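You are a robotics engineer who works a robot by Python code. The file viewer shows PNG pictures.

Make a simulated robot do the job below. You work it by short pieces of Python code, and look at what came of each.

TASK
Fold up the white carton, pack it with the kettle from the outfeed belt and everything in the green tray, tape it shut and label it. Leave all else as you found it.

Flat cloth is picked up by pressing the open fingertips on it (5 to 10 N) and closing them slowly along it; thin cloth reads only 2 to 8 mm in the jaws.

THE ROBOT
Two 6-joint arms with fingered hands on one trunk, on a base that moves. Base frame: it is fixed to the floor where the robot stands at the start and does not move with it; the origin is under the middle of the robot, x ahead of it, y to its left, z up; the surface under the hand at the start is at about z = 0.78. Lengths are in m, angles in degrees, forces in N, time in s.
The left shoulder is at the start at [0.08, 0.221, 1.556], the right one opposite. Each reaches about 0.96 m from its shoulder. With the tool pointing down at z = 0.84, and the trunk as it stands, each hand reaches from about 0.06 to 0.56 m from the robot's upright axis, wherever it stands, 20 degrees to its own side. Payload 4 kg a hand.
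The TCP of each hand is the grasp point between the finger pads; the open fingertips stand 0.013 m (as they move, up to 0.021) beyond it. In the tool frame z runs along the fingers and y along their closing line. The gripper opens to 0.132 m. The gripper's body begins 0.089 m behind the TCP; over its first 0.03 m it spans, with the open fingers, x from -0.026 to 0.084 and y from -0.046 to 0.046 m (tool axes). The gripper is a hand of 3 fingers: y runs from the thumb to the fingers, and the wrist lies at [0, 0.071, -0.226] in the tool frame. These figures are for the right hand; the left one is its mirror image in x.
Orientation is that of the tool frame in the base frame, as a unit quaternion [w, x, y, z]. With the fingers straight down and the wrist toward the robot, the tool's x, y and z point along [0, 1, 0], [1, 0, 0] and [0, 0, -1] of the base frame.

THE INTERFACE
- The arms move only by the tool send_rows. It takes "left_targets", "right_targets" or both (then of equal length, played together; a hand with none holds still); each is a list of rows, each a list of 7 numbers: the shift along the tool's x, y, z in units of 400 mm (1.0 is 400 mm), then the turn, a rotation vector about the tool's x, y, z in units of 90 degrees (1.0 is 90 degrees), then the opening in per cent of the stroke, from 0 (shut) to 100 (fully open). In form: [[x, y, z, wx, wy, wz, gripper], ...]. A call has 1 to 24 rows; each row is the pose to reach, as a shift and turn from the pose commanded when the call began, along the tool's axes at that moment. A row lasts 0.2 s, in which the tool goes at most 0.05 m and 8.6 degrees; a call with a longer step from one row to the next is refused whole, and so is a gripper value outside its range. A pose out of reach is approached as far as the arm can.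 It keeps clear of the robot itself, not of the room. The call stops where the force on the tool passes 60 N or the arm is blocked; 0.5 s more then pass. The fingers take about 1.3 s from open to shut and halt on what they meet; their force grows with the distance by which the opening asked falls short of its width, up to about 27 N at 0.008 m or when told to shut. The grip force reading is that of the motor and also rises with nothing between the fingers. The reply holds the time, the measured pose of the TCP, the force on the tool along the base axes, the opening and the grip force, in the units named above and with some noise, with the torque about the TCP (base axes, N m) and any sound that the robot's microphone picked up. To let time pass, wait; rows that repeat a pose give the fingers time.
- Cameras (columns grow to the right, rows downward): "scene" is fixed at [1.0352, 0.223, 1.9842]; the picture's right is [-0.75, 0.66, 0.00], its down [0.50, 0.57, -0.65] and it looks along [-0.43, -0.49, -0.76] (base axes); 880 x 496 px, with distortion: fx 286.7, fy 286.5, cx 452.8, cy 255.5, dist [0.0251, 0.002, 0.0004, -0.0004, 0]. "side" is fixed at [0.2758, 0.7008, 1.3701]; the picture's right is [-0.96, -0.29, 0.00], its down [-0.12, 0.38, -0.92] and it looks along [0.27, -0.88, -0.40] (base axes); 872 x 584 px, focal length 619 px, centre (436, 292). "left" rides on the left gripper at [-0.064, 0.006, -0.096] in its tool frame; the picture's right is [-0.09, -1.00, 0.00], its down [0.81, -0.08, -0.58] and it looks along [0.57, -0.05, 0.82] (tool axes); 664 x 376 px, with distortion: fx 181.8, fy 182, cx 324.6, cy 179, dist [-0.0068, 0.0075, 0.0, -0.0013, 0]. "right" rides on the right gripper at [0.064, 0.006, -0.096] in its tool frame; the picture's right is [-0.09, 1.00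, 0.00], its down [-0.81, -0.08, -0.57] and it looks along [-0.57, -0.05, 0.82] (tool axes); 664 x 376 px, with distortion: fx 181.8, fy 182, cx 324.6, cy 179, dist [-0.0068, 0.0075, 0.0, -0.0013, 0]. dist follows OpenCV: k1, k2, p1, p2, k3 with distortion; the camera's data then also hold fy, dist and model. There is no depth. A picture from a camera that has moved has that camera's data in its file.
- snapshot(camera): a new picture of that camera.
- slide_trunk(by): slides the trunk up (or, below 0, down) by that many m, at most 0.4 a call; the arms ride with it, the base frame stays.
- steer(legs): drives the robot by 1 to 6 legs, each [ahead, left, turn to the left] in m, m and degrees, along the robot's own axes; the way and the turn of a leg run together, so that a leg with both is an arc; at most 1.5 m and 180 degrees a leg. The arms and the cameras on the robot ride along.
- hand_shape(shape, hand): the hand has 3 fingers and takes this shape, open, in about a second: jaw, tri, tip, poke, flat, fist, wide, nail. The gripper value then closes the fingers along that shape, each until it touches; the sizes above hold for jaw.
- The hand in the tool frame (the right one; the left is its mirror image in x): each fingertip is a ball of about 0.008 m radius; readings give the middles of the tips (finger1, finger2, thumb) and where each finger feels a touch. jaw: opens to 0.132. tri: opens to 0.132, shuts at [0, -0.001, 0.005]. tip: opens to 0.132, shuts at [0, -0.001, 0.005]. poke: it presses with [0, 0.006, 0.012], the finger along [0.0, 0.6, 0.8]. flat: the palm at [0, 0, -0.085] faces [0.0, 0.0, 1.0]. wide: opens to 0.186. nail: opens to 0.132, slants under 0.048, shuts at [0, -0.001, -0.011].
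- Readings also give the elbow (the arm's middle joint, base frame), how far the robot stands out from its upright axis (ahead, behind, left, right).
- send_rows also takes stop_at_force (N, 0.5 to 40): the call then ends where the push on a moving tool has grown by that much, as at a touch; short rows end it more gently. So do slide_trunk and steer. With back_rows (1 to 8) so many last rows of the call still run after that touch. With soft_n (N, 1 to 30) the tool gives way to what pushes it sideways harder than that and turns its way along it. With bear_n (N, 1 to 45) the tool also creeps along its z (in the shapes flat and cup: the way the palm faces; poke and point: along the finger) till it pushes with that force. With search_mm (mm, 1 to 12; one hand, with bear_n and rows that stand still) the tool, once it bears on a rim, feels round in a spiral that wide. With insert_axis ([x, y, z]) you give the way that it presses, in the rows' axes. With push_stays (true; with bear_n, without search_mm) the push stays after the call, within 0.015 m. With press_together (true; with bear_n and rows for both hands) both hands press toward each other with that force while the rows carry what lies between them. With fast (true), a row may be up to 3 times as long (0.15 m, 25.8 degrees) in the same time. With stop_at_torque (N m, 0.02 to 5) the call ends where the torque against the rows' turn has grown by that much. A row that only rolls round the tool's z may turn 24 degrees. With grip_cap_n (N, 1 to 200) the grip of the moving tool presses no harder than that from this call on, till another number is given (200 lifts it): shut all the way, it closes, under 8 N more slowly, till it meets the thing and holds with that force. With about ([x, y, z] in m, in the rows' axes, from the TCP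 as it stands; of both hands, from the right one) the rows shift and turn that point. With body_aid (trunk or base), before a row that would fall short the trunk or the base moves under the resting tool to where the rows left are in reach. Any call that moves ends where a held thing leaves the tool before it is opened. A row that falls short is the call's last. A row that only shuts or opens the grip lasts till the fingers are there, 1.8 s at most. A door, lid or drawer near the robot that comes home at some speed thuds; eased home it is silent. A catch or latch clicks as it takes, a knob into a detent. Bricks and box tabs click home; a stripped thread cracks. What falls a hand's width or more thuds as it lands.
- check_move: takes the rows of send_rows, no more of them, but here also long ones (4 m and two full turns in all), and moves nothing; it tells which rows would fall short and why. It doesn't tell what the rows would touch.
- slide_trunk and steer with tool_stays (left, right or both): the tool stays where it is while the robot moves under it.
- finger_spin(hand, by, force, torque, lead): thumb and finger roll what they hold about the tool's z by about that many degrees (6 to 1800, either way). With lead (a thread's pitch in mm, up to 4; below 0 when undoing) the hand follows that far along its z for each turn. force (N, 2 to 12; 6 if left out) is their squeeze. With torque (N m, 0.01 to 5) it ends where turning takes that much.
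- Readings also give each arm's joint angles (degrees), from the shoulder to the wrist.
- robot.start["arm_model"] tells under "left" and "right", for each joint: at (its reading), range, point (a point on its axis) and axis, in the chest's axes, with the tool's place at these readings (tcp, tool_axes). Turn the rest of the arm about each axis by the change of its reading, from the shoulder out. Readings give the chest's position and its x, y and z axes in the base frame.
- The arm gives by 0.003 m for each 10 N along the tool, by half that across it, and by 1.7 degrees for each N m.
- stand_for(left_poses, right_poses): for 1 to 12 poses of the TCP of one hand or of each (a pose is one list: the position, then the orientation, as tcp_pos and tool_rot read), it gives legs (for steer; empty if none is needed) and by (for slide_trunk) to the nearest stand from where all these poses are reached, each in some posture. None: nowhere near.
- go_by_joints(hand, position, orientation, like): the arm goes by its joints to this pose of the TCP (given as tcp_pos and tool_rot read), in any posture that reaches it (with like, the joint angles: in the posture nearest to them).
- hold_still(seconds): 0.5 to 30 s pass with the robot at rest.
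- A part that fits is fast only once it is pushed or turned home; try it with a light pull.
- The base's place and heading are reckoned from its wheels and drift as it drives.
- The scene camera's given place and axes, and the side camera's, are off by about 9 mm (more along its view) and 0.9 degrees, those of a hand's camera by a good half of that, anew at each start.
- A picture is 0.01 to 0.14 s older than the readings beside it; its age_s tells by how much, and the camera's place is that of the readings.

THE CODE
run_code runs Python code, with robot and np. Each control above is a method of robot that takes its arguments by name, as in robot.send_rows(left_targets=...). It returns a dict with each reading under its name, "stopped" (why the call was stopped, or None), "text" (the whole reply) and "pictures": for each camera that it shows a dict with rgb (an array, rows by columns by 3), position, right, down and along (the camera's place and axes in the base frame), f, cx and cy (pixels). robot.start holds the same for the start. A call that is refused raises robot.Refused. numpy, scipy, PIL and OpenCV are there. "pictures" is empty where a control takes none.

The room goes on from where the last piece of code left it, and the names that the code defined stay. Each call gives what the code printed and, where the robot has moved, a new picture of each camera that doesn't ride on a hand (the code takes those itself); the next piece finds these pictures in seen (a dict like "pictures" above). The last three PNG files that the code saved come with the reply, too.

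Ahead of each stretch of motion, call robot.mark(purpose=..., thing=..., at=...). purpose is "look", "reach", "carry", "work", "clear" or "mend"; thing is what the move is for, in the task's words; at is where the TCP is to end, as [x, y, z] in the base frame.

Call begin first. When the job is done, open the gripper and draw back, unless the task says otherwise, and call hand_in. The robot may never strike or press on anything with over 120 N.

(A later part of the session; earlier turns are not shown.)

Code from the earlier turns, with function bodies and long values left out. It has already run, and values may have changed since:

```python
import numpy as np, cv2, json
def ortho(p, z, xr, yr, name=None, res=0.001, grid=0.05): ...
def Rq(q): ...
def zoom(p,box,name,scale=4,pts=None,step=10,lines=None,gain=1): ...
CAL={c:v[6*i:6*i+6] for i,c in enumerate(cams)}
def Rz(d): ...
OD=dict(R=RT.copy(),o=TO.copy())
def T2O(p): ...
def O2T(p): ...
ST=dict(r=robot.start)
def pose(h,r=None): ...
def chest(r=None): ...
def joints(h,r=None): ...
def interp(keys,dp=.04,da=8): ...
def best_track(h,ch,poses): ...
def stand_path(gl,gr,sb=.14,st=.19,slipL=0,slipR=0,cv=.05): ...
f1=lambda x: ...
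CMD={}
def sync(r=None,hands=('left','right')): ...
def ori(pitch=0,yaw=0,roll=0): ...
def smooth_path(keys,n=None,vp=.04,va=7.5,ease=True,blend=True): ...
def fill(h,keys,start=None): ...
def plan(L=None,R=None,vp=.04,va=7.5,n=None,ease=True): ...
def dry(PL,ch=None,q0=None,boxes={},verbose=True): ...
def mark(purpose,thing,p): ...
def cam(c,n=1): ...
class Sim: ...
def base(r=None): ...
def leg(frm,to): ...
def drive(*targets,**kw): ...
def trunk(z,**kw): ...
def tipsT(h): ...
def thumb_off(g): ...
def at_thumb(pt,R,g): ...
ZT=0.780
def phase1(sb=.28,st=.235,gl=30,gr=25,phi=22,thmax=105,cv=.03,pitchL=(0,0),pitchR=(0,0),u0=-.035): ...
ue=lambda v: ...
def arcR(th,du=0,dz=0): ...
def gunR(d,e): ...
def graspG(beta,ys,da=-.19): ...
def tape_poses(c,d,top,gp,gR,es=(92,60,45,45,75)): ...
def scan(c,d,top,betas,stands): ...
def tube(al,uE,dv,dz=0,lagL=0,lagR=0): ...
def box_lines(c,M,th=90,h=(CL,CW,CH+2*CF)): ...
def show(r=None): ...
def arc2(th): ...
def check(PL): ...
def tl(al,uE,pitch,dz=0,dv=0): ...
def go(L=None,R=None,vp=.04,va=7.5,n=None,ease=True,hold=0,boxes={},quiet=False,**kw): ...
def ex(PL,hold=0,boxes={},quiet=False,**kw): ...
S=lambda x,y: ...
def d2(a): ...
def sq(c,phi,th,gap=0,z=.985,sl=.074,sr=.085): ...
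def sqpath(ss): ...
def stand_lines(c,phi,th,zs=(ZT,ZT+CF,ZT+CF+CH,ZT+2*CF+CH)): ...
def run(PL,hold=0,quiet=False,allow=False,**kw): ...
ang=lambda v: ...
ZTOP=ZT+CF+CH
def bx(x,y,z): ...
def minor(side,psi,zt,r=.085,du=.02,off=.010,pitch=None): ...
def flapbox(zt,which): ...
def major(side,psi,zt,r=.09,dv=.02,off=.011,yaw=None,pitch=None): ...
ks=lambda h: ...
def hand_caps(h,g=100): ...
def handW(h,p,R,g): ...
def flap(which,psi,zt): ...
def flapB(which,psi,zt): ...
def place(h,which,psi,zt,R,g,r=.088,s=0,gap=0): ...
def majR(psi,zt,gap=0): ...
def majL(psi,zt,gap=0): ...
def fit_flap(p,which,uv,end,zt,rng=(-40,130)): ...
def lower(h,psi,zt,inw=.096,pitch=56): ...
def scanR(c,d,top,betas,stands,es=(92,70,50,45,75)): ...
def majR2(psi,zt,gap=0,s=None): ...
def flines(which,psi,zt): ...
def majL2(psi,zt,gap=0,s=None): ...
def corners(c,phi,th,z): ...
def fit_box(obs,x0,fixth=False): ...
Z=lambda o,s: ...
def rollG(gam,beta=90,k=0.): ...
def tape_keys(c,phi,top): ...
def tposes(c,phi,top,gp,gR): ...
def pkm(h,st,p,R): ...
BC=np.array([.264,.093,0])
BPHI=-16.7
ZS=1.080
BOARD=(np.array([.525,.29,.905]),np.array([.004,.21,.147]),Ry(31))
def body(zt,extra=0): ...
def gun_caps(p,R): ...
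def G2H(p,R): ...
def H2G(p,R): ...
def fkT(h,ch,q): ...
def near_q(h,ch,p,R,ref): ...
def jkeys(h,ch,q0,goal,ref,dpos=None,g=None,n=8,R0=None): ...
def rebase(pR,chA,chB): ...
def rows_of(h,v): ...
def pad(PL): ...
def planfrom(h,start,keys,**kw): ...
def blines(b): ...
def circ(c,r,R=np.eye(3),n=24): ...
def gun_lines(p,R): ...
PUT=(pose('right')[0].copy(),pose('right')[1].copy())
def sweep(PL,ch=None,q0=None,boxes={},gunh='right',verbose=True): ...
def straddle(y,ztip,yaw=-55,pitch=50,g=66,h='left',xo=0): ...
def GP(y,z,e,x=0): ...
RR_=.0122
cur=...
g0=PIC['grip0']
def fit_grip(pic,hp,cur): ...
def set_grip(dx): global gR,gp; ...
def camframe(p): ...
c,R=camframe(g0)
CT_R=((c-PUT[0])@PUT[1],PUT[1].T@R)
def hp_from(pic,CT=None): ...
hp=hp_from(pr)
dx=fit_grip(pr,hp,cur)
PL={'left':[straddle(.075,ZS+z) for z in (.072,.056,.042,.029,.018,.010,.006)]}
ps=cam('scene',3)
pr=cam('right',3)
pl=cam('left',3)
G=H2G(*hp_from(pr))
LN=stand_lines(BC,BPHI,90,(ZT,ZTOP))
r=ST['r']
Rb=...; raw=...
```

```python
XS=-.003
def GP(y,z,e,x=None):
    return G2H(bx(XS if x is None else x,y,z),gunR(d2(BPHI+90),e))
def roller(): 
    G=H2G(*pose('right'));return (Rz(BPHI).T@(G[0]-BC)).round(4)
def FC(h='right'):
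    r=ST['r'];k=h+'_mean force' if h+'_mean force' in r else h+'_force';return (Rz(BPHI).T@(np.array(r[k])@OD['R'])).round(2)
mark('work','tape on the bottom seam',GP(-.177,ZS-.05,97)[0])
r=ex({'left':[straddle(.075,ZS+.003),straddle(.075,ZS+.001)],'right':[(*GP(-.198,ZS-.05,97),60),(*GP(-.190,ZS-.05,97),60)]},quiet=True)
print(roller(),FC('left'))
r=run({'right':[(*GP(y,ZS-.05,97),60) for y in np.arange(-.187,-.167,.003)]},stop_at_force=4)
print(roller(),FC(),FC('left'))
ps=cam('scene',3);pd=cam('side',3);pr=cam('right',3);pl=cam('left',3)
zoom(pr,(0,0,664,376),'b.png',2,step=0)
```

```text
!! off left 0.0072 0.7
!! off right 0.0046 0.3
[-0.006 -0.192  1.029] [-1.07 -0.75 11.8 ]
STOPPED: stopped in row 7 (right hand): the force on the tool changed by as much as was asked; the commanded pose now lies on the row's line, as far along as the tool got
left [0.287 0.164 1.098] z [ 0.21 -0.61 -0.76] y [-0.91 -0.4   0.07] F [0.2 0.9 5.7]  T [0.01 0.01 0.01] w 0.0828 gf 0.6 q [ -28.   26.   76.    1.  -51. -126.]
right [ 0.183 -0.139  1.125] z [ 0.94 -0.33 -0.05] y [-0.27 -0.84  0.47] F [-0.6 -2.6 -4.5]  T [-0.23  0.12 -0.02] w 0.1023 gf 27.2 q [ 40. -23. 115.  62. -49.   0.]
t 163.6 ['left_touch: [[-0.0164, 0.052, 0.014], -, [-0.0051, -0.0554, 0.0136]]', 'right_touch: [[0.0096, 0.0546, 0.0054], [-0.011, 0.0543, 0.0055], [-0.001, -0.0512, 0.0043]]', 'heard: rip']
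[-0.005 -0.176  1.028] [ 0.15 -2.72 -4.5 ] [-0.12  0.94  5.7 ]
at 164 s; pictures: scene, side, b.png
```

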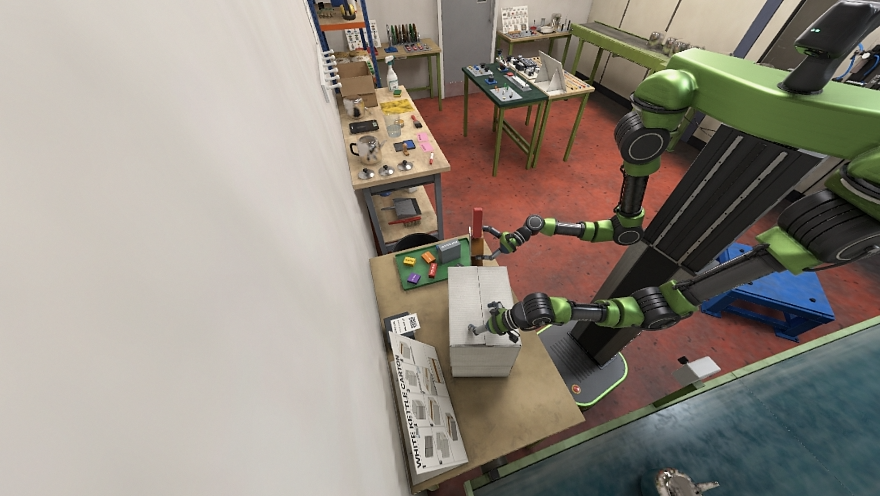

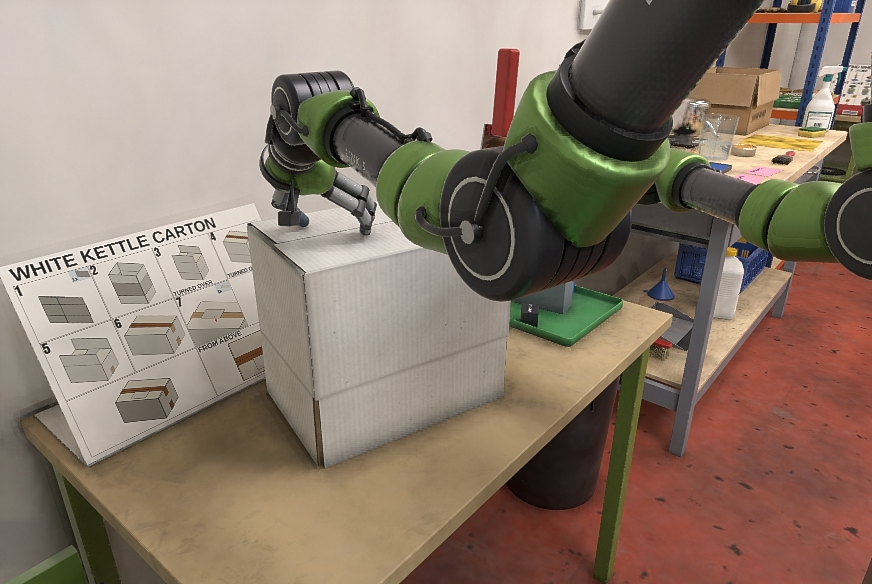

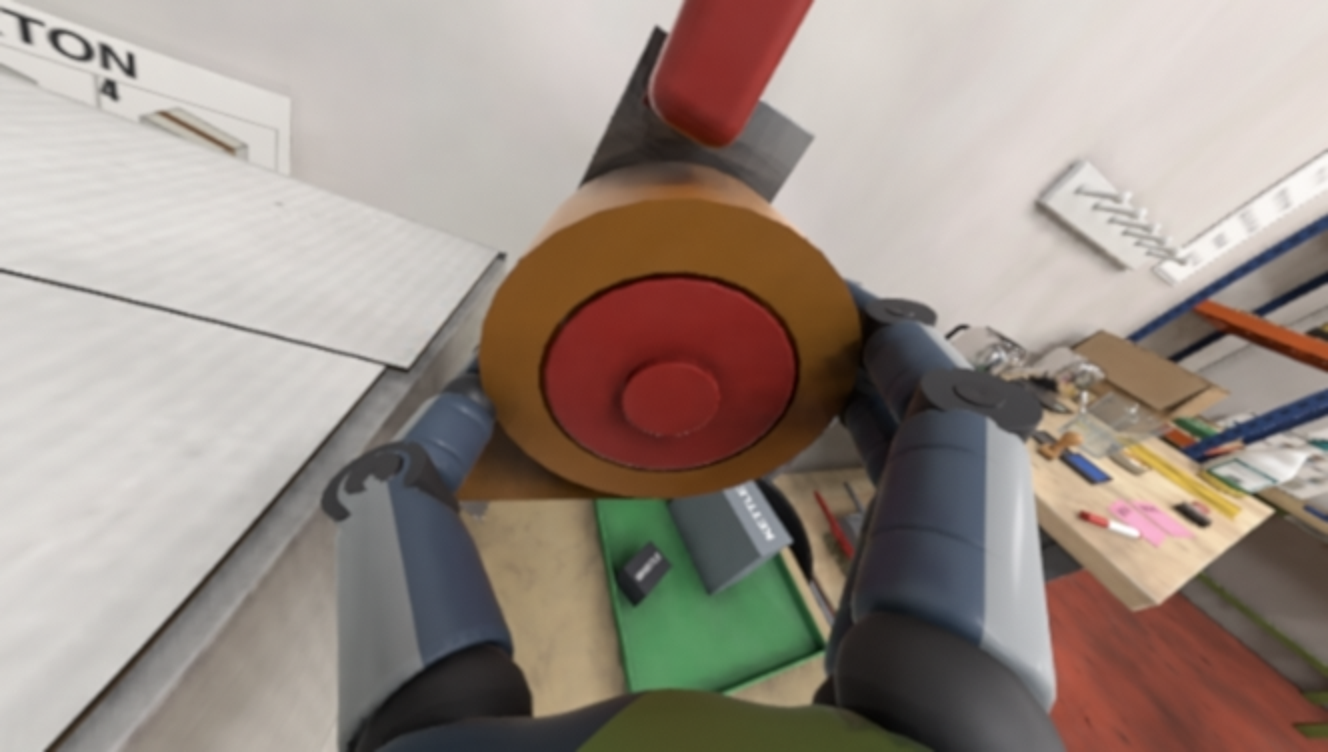

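```python
sync(hands=('left',));pL,RL=CMD['left']
def rpath(pts): return [(*GP(y,z,e,x),60) for y,z,e,x in pts]
x0=-.005;yw=-.174;zt=ZS+RR_-.003
pts=[(-.175,1.028,97,x0),(yw,1.029,97,x0)]+[(yw,z,97,x0) for z in (1.037,1.05,1.064,1.076)]
rc=zt-1.077
for a in (25,55,85): pts.append((yw+rc-rc*np.cos(np.radians(a)),1.077+(rc+.001)*np.sin(np.radians(a)),96,x0))
pts+=[(-.150,zt,95,x0),(-.135,zt,94,x0),(-.122,zt,93,x0)]
PL={'right':rpath(pts)};n=len(pts)
PL['left']=[(pL+[0,0,-.004],RL,66)]+[(pL+[0,0,-.008],RL,66)]*(n-1)
r=ex(PL,hold=1)
print(roller(),FC(),FC('left'))
ps=cam('scene',3);pd=cam('side',3);pr=cam('right',3);pl=cam('left',3)
G=H2G(*pose('right'))
zoom(ps,(420,200,560,360),'a.png',6,step=0,lines=gun_lines(*G))
zoom(pr,(0,0,664,376),'b.png',2,step=0)
zoom(pl,(0,0,664,376),'c.png',2,step=0)
```

```text
left n 12 err 0.0001 margin [ 80.  93.  71. 162.  65.  46.] min|j6| 49 step 2 end [ -27.   27.   73.    2.  -49. -126.]
right n 12 err 0.0002 margin [ 68.  43.  20. 103.  62. 145.] min|j6| 45 step 5 end [ 24. -23. 126.  38. -45.  27.]
  arms 0.160@11 {'table_r': (0.301, 0), 'table_l': (0.294, 1)}
!! off left 0.0062 0.4
left [0.287 0.164 1.096] z [ 0.22 -0.62 -0.76] y [-0.91 -0.4   0.06] F [ 1.2 -0.3 13.1]  T [-0.04  0.05  0.03] w 0.0825 gf 0.4 q [ -28.   27.   75.    1.  -50. -125.]
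right [ 0.201 -0.081  1.192] z [ 0.94 -0.33 -0.05] y [-0.26 -0.82  0.51] F [-0.6 -0.4 -2.3]  T [0.09 0.   0.02] w 0.1023 gf 27.4 q [ 24. -23. 127.  38. -44.  27.]
t 167.1 ['left_touch: [[-0.0161, 0.0517, 0.0131], -, [-0.0049, -0.0551, 0.0137]]', 'right_touch: [[0.0095, 0.0551, 0.0062], [-0.0104, 0.0536, 0.0057], [-0.0015, -0.0509, 0.0049]]', 'heard: rip']
[-0.004 -0.121  1.091] [-0.48 -0.52 -2.3 ] [ 1.22  0.09 13.1 ]
at 167 s; pictures: scene, side, a.png, b.png, c.png
```

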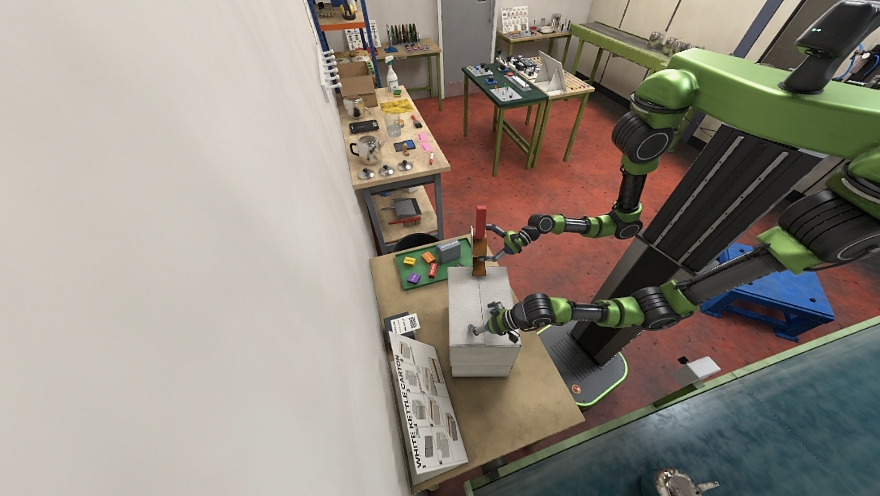

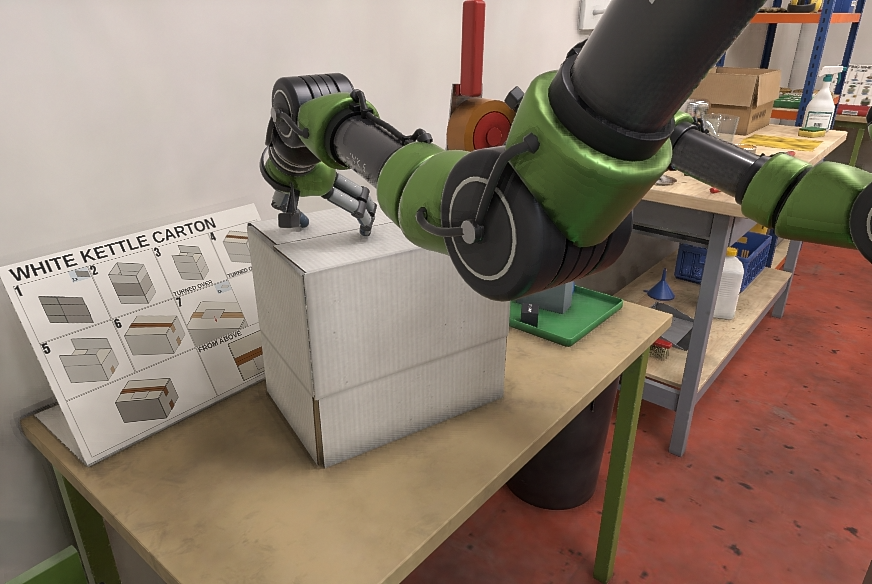

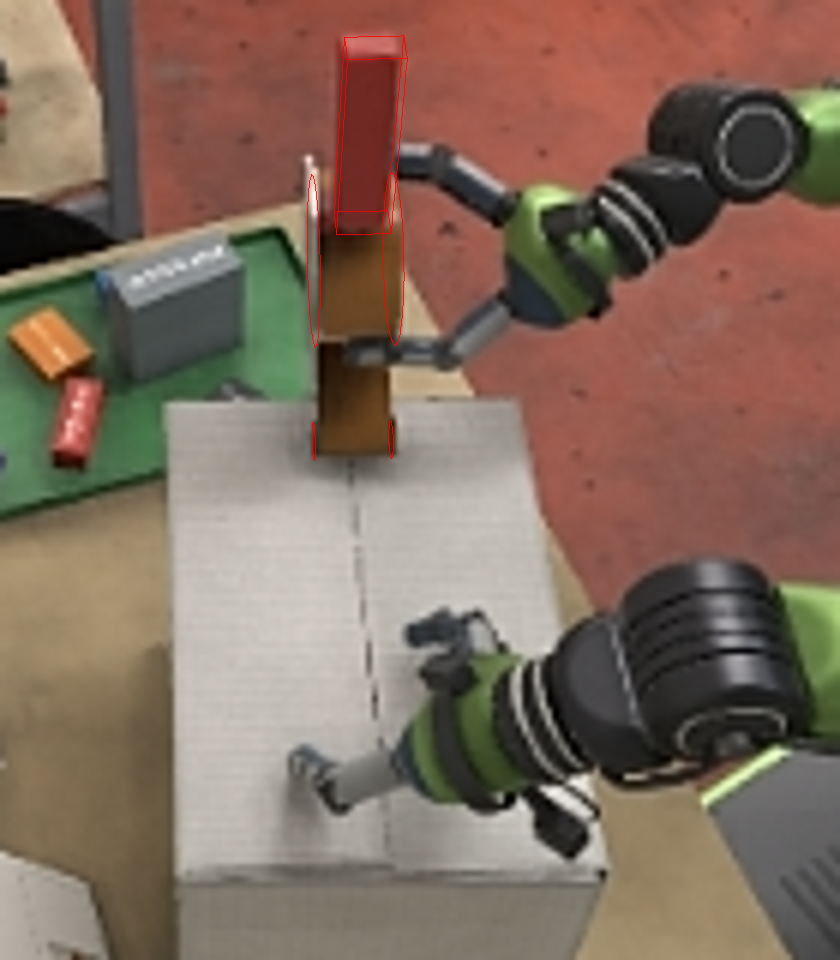

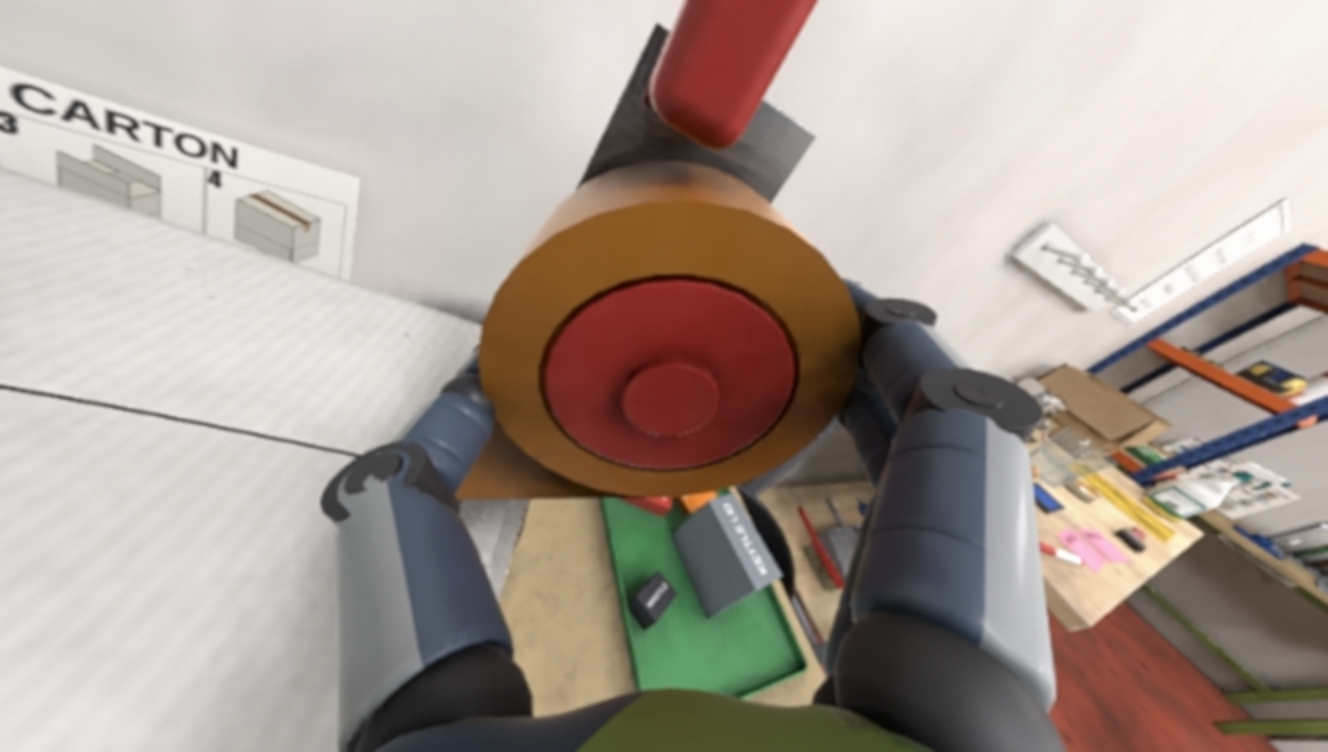

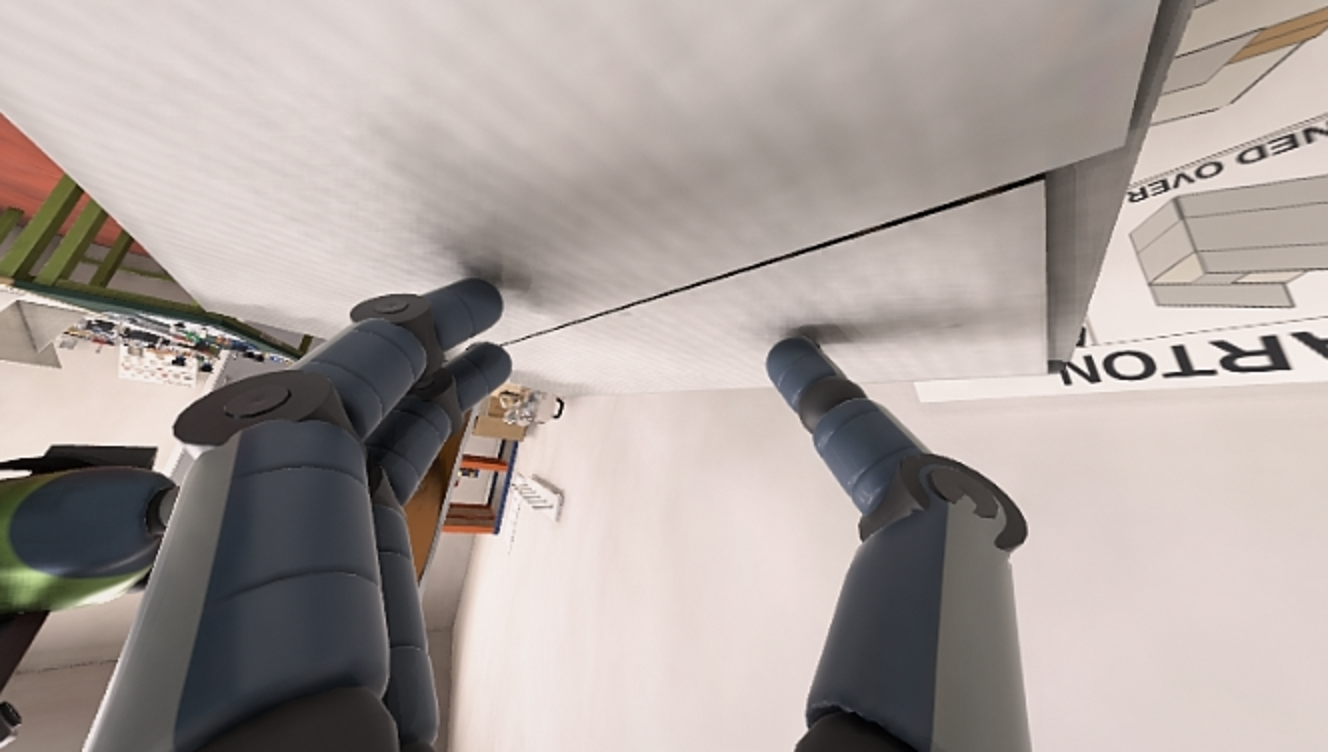

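```python
zt=1.086
pts=[(-.118,1.0875,93,-.005),(-.105,zt,92,-.005)]+[(y,zt,91,-.0045) for y in np.arange(-.085,.0,.02)]+[(.005,zt,91,-.0045)]
PL={'right':rpath(pts)};dry(PL);D=sweep(PL);t=check(PL);print(t[:150])
if t.startswith('every') and min(D['gun-left'])>.008:
    r=run(PL,hold=2)
    print(roller(),FC(),FC('left'))
    ps=cam('scene',3);pd=cam('side',3);pr=cam('right',3);pl=cam('left',3)
    zoom(ps,(420,200,560,360),'a.png',6,step=0)
    zoom(pr,(0,0,664,376),'b.png',2,step=0)
    zoom(pd,(230,100,530,300),'c.png',4,step=0)
```

```text
right n 8 err 0.0002 margin [ 84.  43.  20. 127.  71. 106.] min|j6| 38 step 8 end [ -4. -15. 120.  -2. -39.  66.]
  arms 0.039@7 {'table_r': (0.366, 1)}
   {'gun-left': (0.013, 7), 'gun-own': (0.147, 6), 'gun-table': (0.295, 1)}
every row is in reach
right fingertips at the last pose, as now bent (base frame): [[0.548, -0.204, 1.234], [0.539, -0.213, 1.214], [0.605, -0.133, 1.
left [0.287 0.164 1.096] z [ 0.22 -0.62 -0.76] y [-0.91 -0.4   0.06] F [-0.  -0.2 14. ] Fm [-0.06 -0.46 13.53] T [-0.05  0.04  0.01] w 0.0825 gf 0.4 q [ -28.   27.   75.    1.  -50. -125.]
right [0.239 0.044 1.192] z [ 0.94 -0.33 -0.04] y [-0.26 -0.81  0.53] F [0.3 0.4 3.1] Fm [-0.4  -0.25  2.45] T [ 0.27 -0.13 -0.01] w 0.1023 gf 27.3 q [ -4. -16. 121.  -1. -38.  67.]
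t 169.2 ['left_touch: [[-0.0158, 0.0513, 0.0132], -, [-0.0042, -0.0553, 0.0135]]', 'right_touch: [[0.0096, 0.0555, 0.0063], [-0.0111, 0.0545, 0.0059], [-0.0021, -0.0511, 0.0053]]', 'heard: rip, rip']
[-0.004  0.007  1.09 ] [-0.31 -0.36  2.45] [ 0.08 -0.46 13.53]
at 169 s; pictures: scene, side, a.png, b.png, c.png
```

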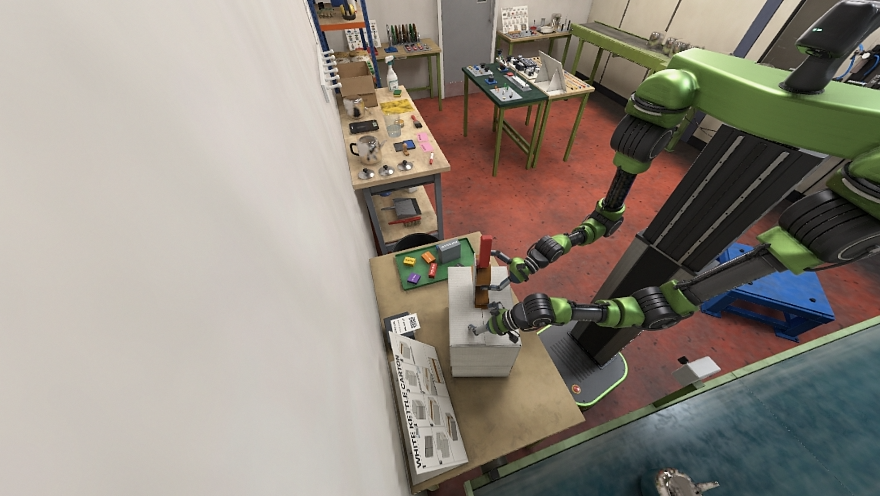

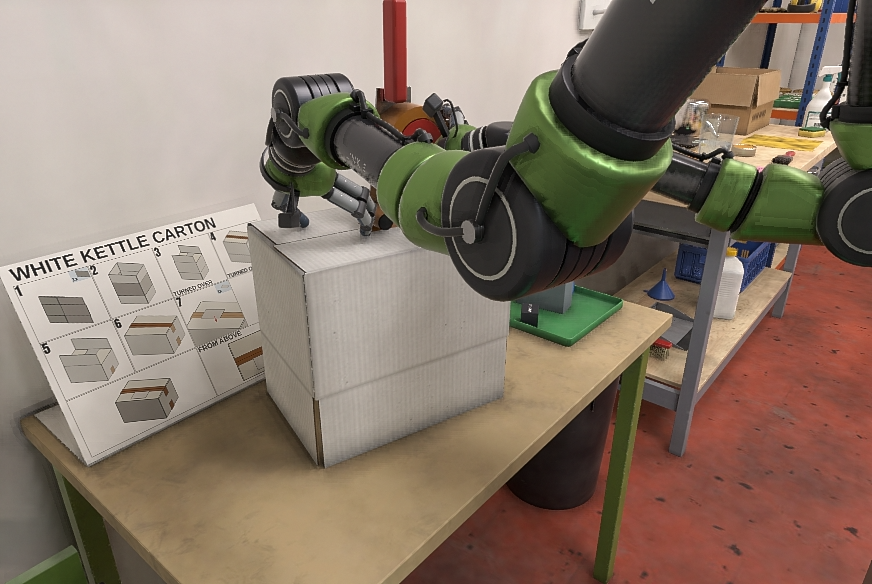

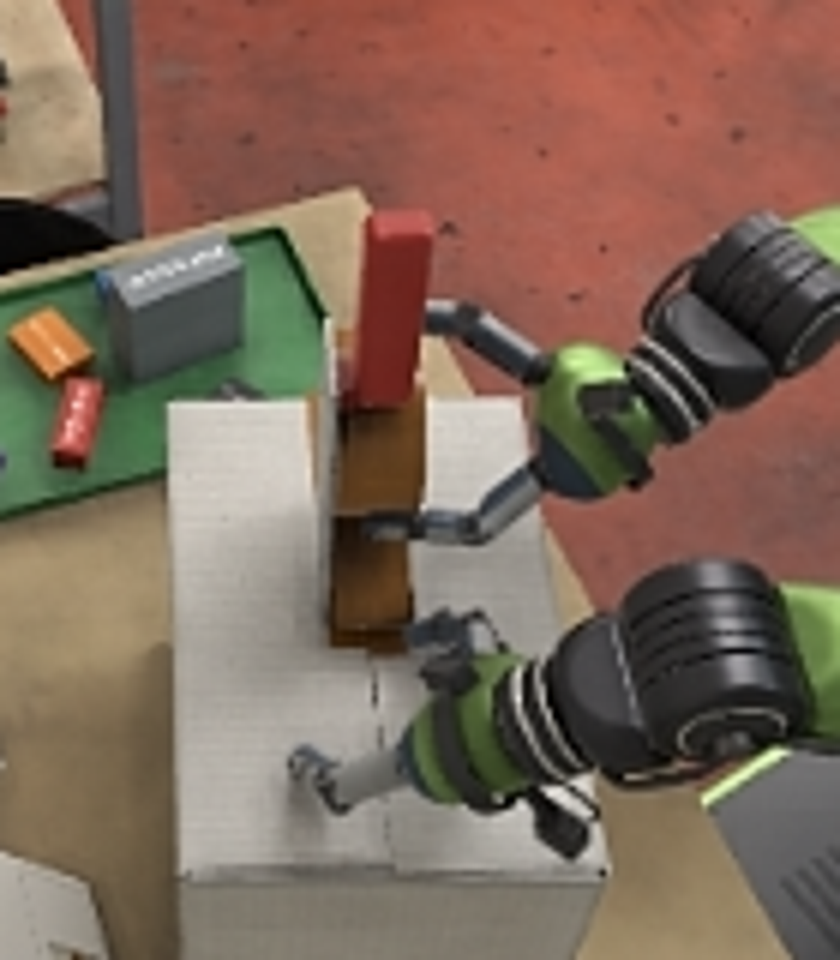

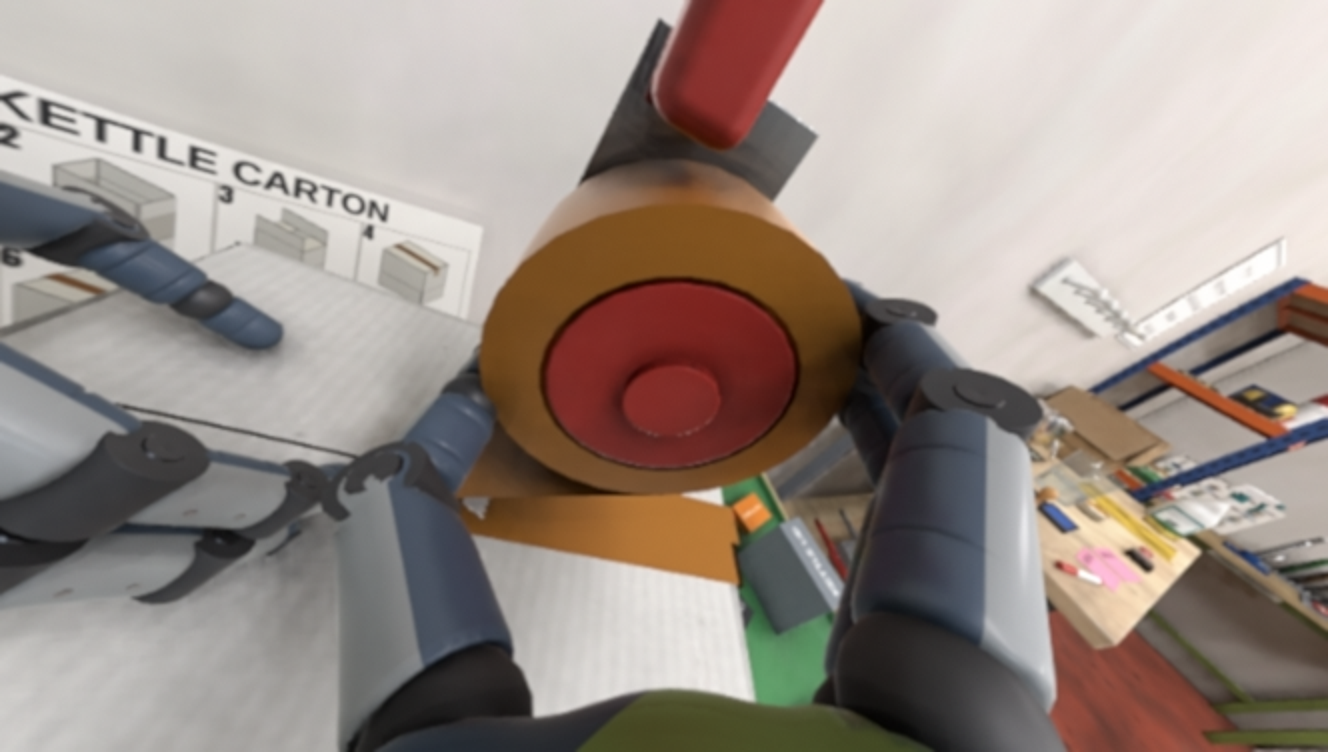

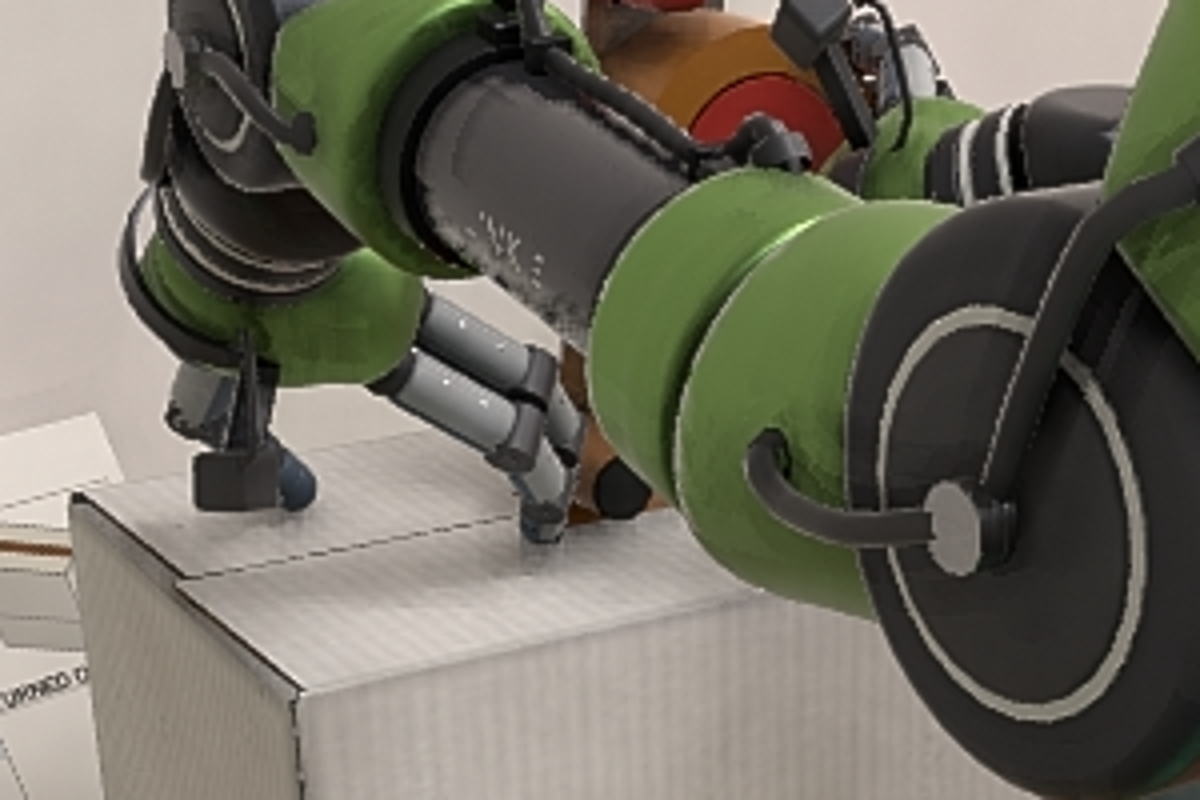

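```python
PARKL=(np.array([.18,.753,1.305]),ori(25,3,50),55)
pL,RL=CMD['left']
relL=[(pL+[0,0,.006],RL,66),(pL+[0,0,.016],RL,66)]
Lk=[(pL+[0,.03,.06],RL),((.26,.36,1.24),ori(42,-50,80)),((.20,.58,1.30),ori(30,-18,60),58),PARKL]
PLl=relL+planfrom('left',relL[-1],Lk)
ys=np.r_[.012,np.linspace(.026,.148,8),.155];pts=[(y,zt,np.interp(y,[.02,.155],[91,42]),-.0045) for y in ys]
PLr=[(*CMD['right'],60)]*7+rpath(pts)
PL=pad({'left':PLl,'right':PLr});dry(PL,boxes=dict(body=body(ZS),board=BOARD));D=sweep(PL,boxes=dict(board=BOARD));t=check(PL);print(t[:150],np.round(D['gun-left'],3))
if t.startswith('every') and min(D['gun-left'])>.008:
    r=run(PL)
    print(roller(),FC())
    ps=cam('scene',3);pd=cam('side',3);pr=cam('right',3)
    G=H2G(*pose('right'));LN=stand_lines(BC,BPHI,90,(ZT,ZTOP))
    zoom(ps,(420,240,560,400),'a.png',6,step=0,lines=LN+gun_lines(*G))
    zoom(pr,(0,0,664,376),'b.png',2,step=0,lines=LN)
```

```text
left n 21 err 0.0001 margin [ 80.  83.  26. 158.  25.  43.] min|j6| 50 step 6 end [ 25.  23. 111.  -6. -89. -70.]
right n 21 err 0.0001 margin [ 73.  51.  26. 120.  37.  97.] min|j6| 39 step 8 end [-34.  22.  82. -44. -78.  70.]
  arms 0.039@1 {'table_l': (0.3, 0), 'table_r': (0.352, 16), 'body_l': (-0.001, 0), 'body_r': (0.058, 14), 'board_l': (0.243, 0), 'board_r': (0.291, 16)}
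   {'gun-left': (0.012, 0), 'gun-own': (0.146, 10), 'gun-table': (0.295, 0), 'gun-board': (0.253, 16)}
every row is in reach
left fingertips at the last pose, as now bent (base frame): [[0.786, 0.463, 1.321], [0.799, 0.474, 1.338], [0.791, 0.55, 1.272]] [0.012 0.018 0.035 0.061 0.083 0.112 0.145 0.172 0.19  0.19  0.184 0.177 0.169 0.165 0.168 0.177 0.199 0.228 0.26  0.289 0.305]
!! off right 0.0061 0.5
left [0.178 0.755 1.303] z [ 0.9   0.05 -0.42] y [ 0.31 -0.75  0.59] F [ 0.3 -0.1  0.4]  T [-0.   -0.02 -0.02] w 0.0733 gf 0.1 q [ 26.  22. 114.  -5. -90. -70.]
right [0.313 0.284 1.204] z [ 0.93 -0.35  0.  ] y [-0.05 -0.13  0.99] F [ 0.6  1.1 -4.8]  T [-0.05  0.03  0.01] w 0.1022 gf 27.2 q [-34.  21.  84. -43. -79.  70.]
t 174.0 ['right_touch: [[0.0095, 0.0543, 0.0055], [-0.011, 0.0535, 0.0059], [-0.0013, -0.0507, 0.0049]]', 'heard: rip']
[-0.003  0.158  1.091] [ 0.27  1.25 -4.8 ]
at 174 s; pictures: scene, side, a.png, b.png
```

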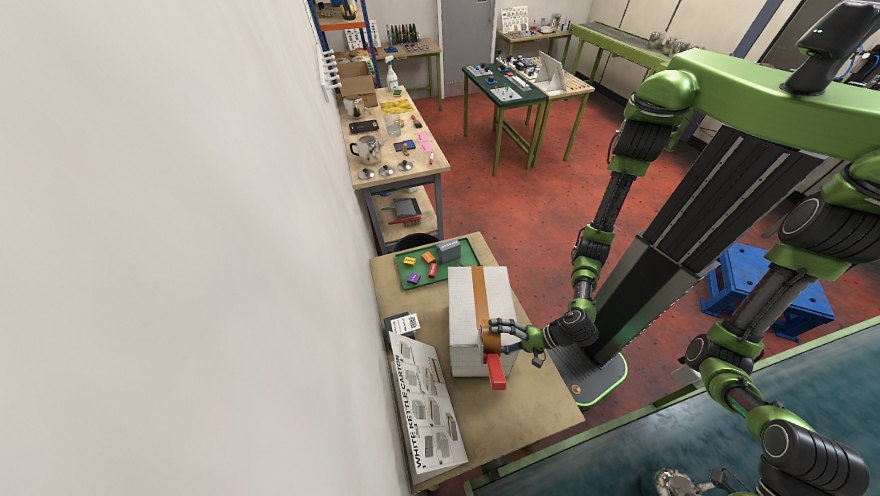

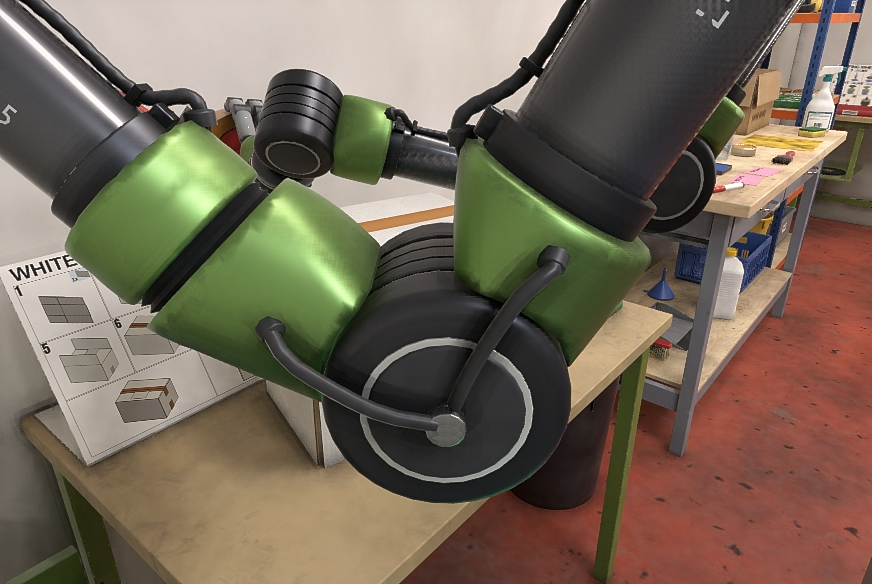

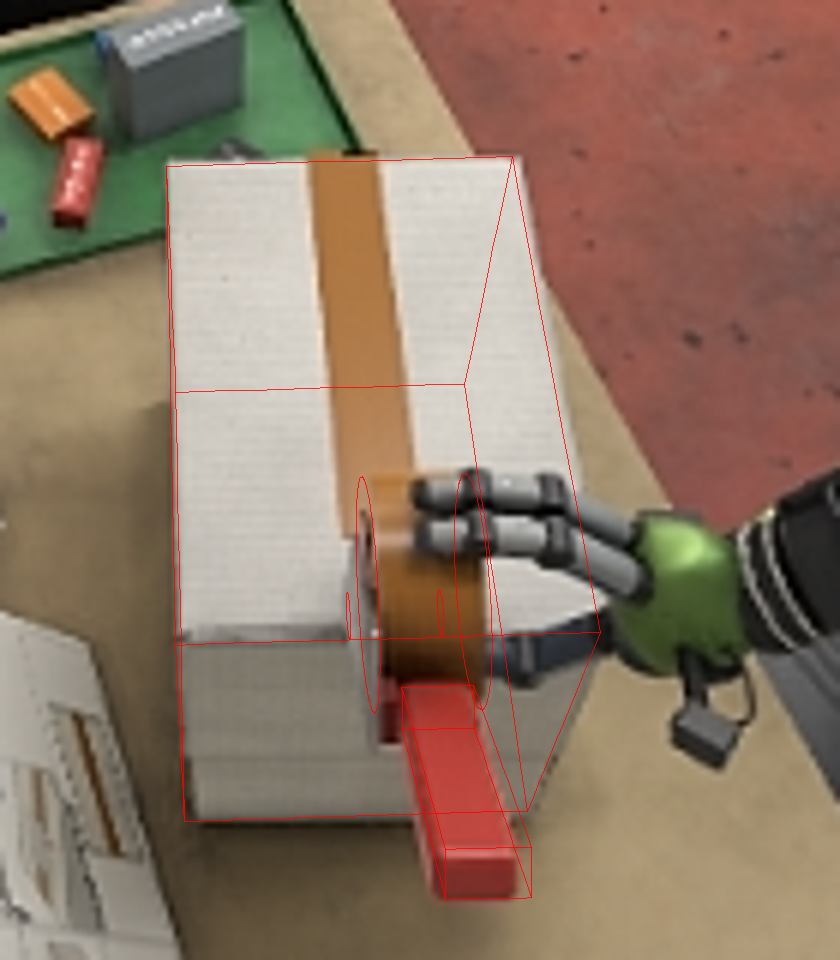

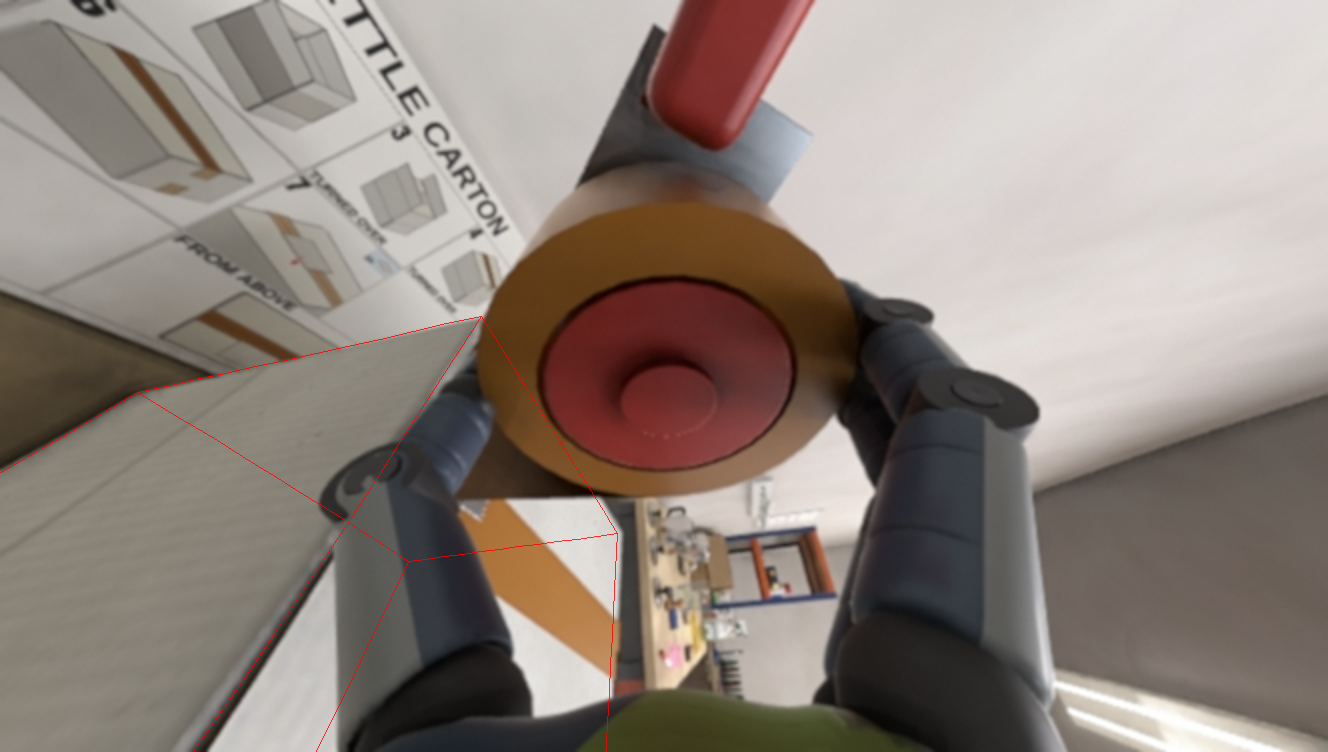

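```python
ps=cam('scene',8);pr=cam('right',8)
zoom(ps,(462,260,502,350),'a.png',12,step=0)
zoom(pr,(215,235,325,345),'b.png',9,step=0,pts=[bx(x,y,ZS) for x in(-.024,.024) for y in(-.16,-.1,-.05,0,.05,.1,.13)])
ortho(pr,ZS,(.18,.36),(-.08,.27),'c.png',.0003,0)
```

```text
at 174 s; pictures: a.png, b.png, c.png
```

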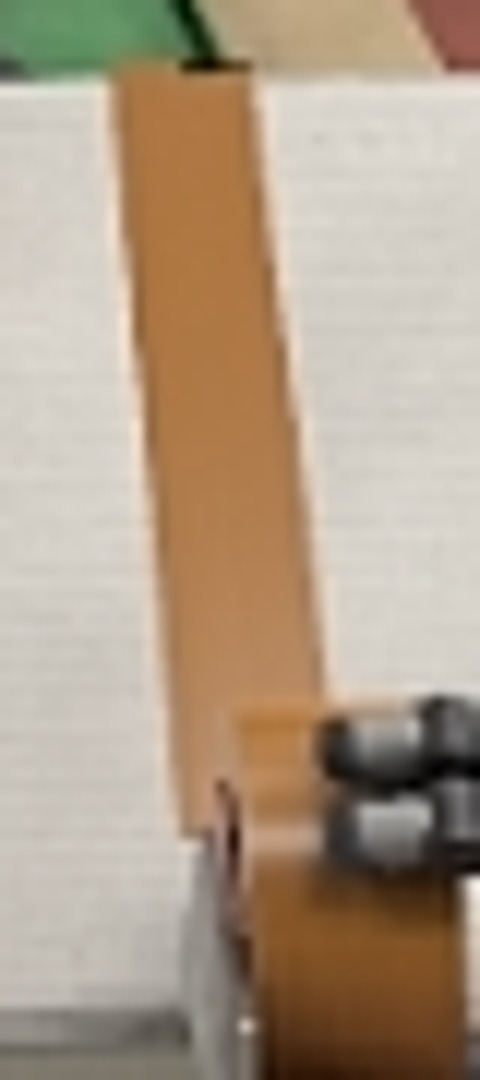

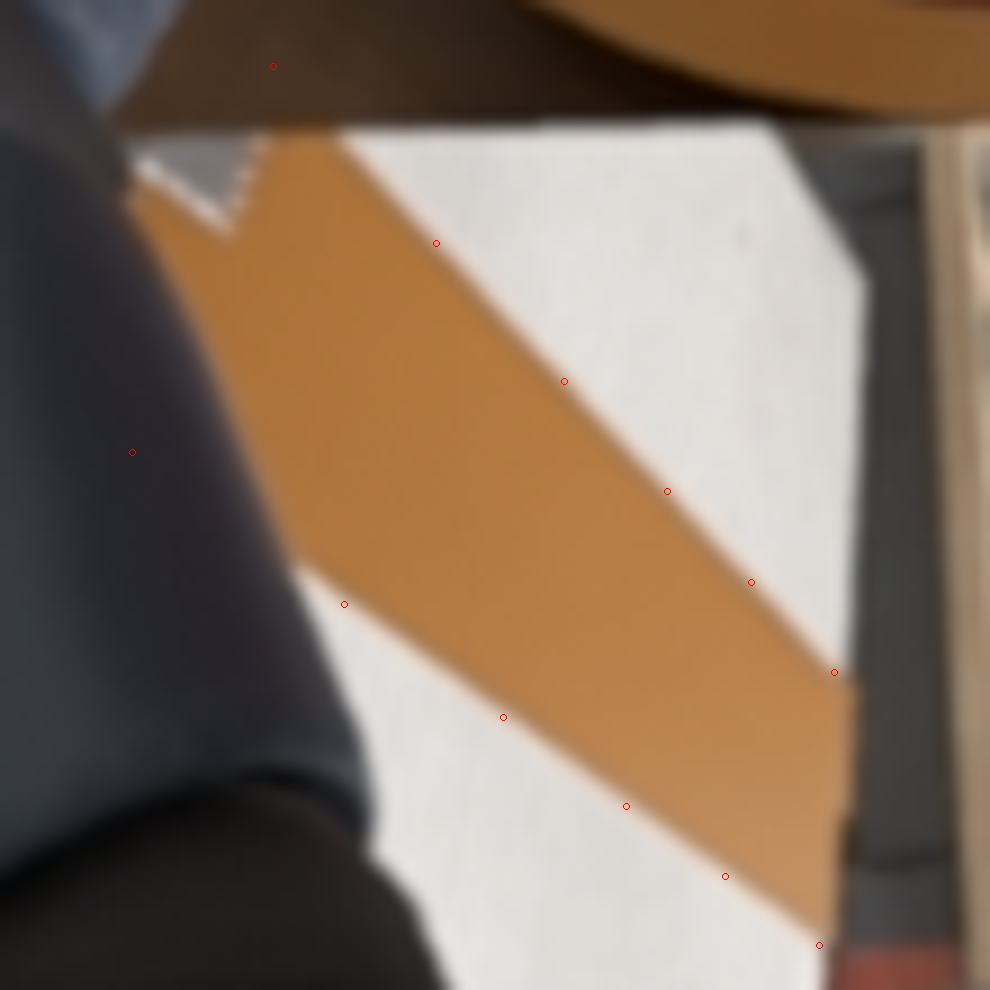

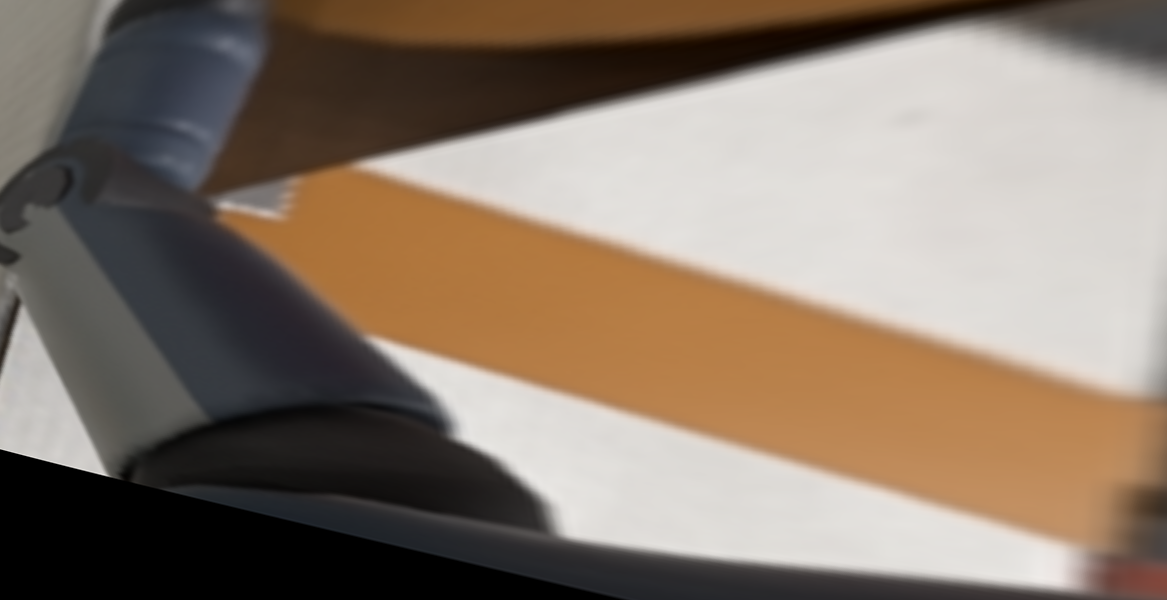

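```python
zoom(ps,(466,305,502,355),'a.png',20,step=0,pts=[bx(x+XS,y,ZS) for x in(-.024,.024) for y in(.06,.08,.1,.12,.14,.16)],gain=1.1)
G=H2G(*hp_from(pr));print((Rz(BPHI).T@(G[0]-BC)).round(4))
zoom(pr,(210,0,450,270),'b.png',4,step=20,gain=1.3)
```

```text
[-0.003  0.158  1.089]
at 174 s; pictures: a.png, b.png
```

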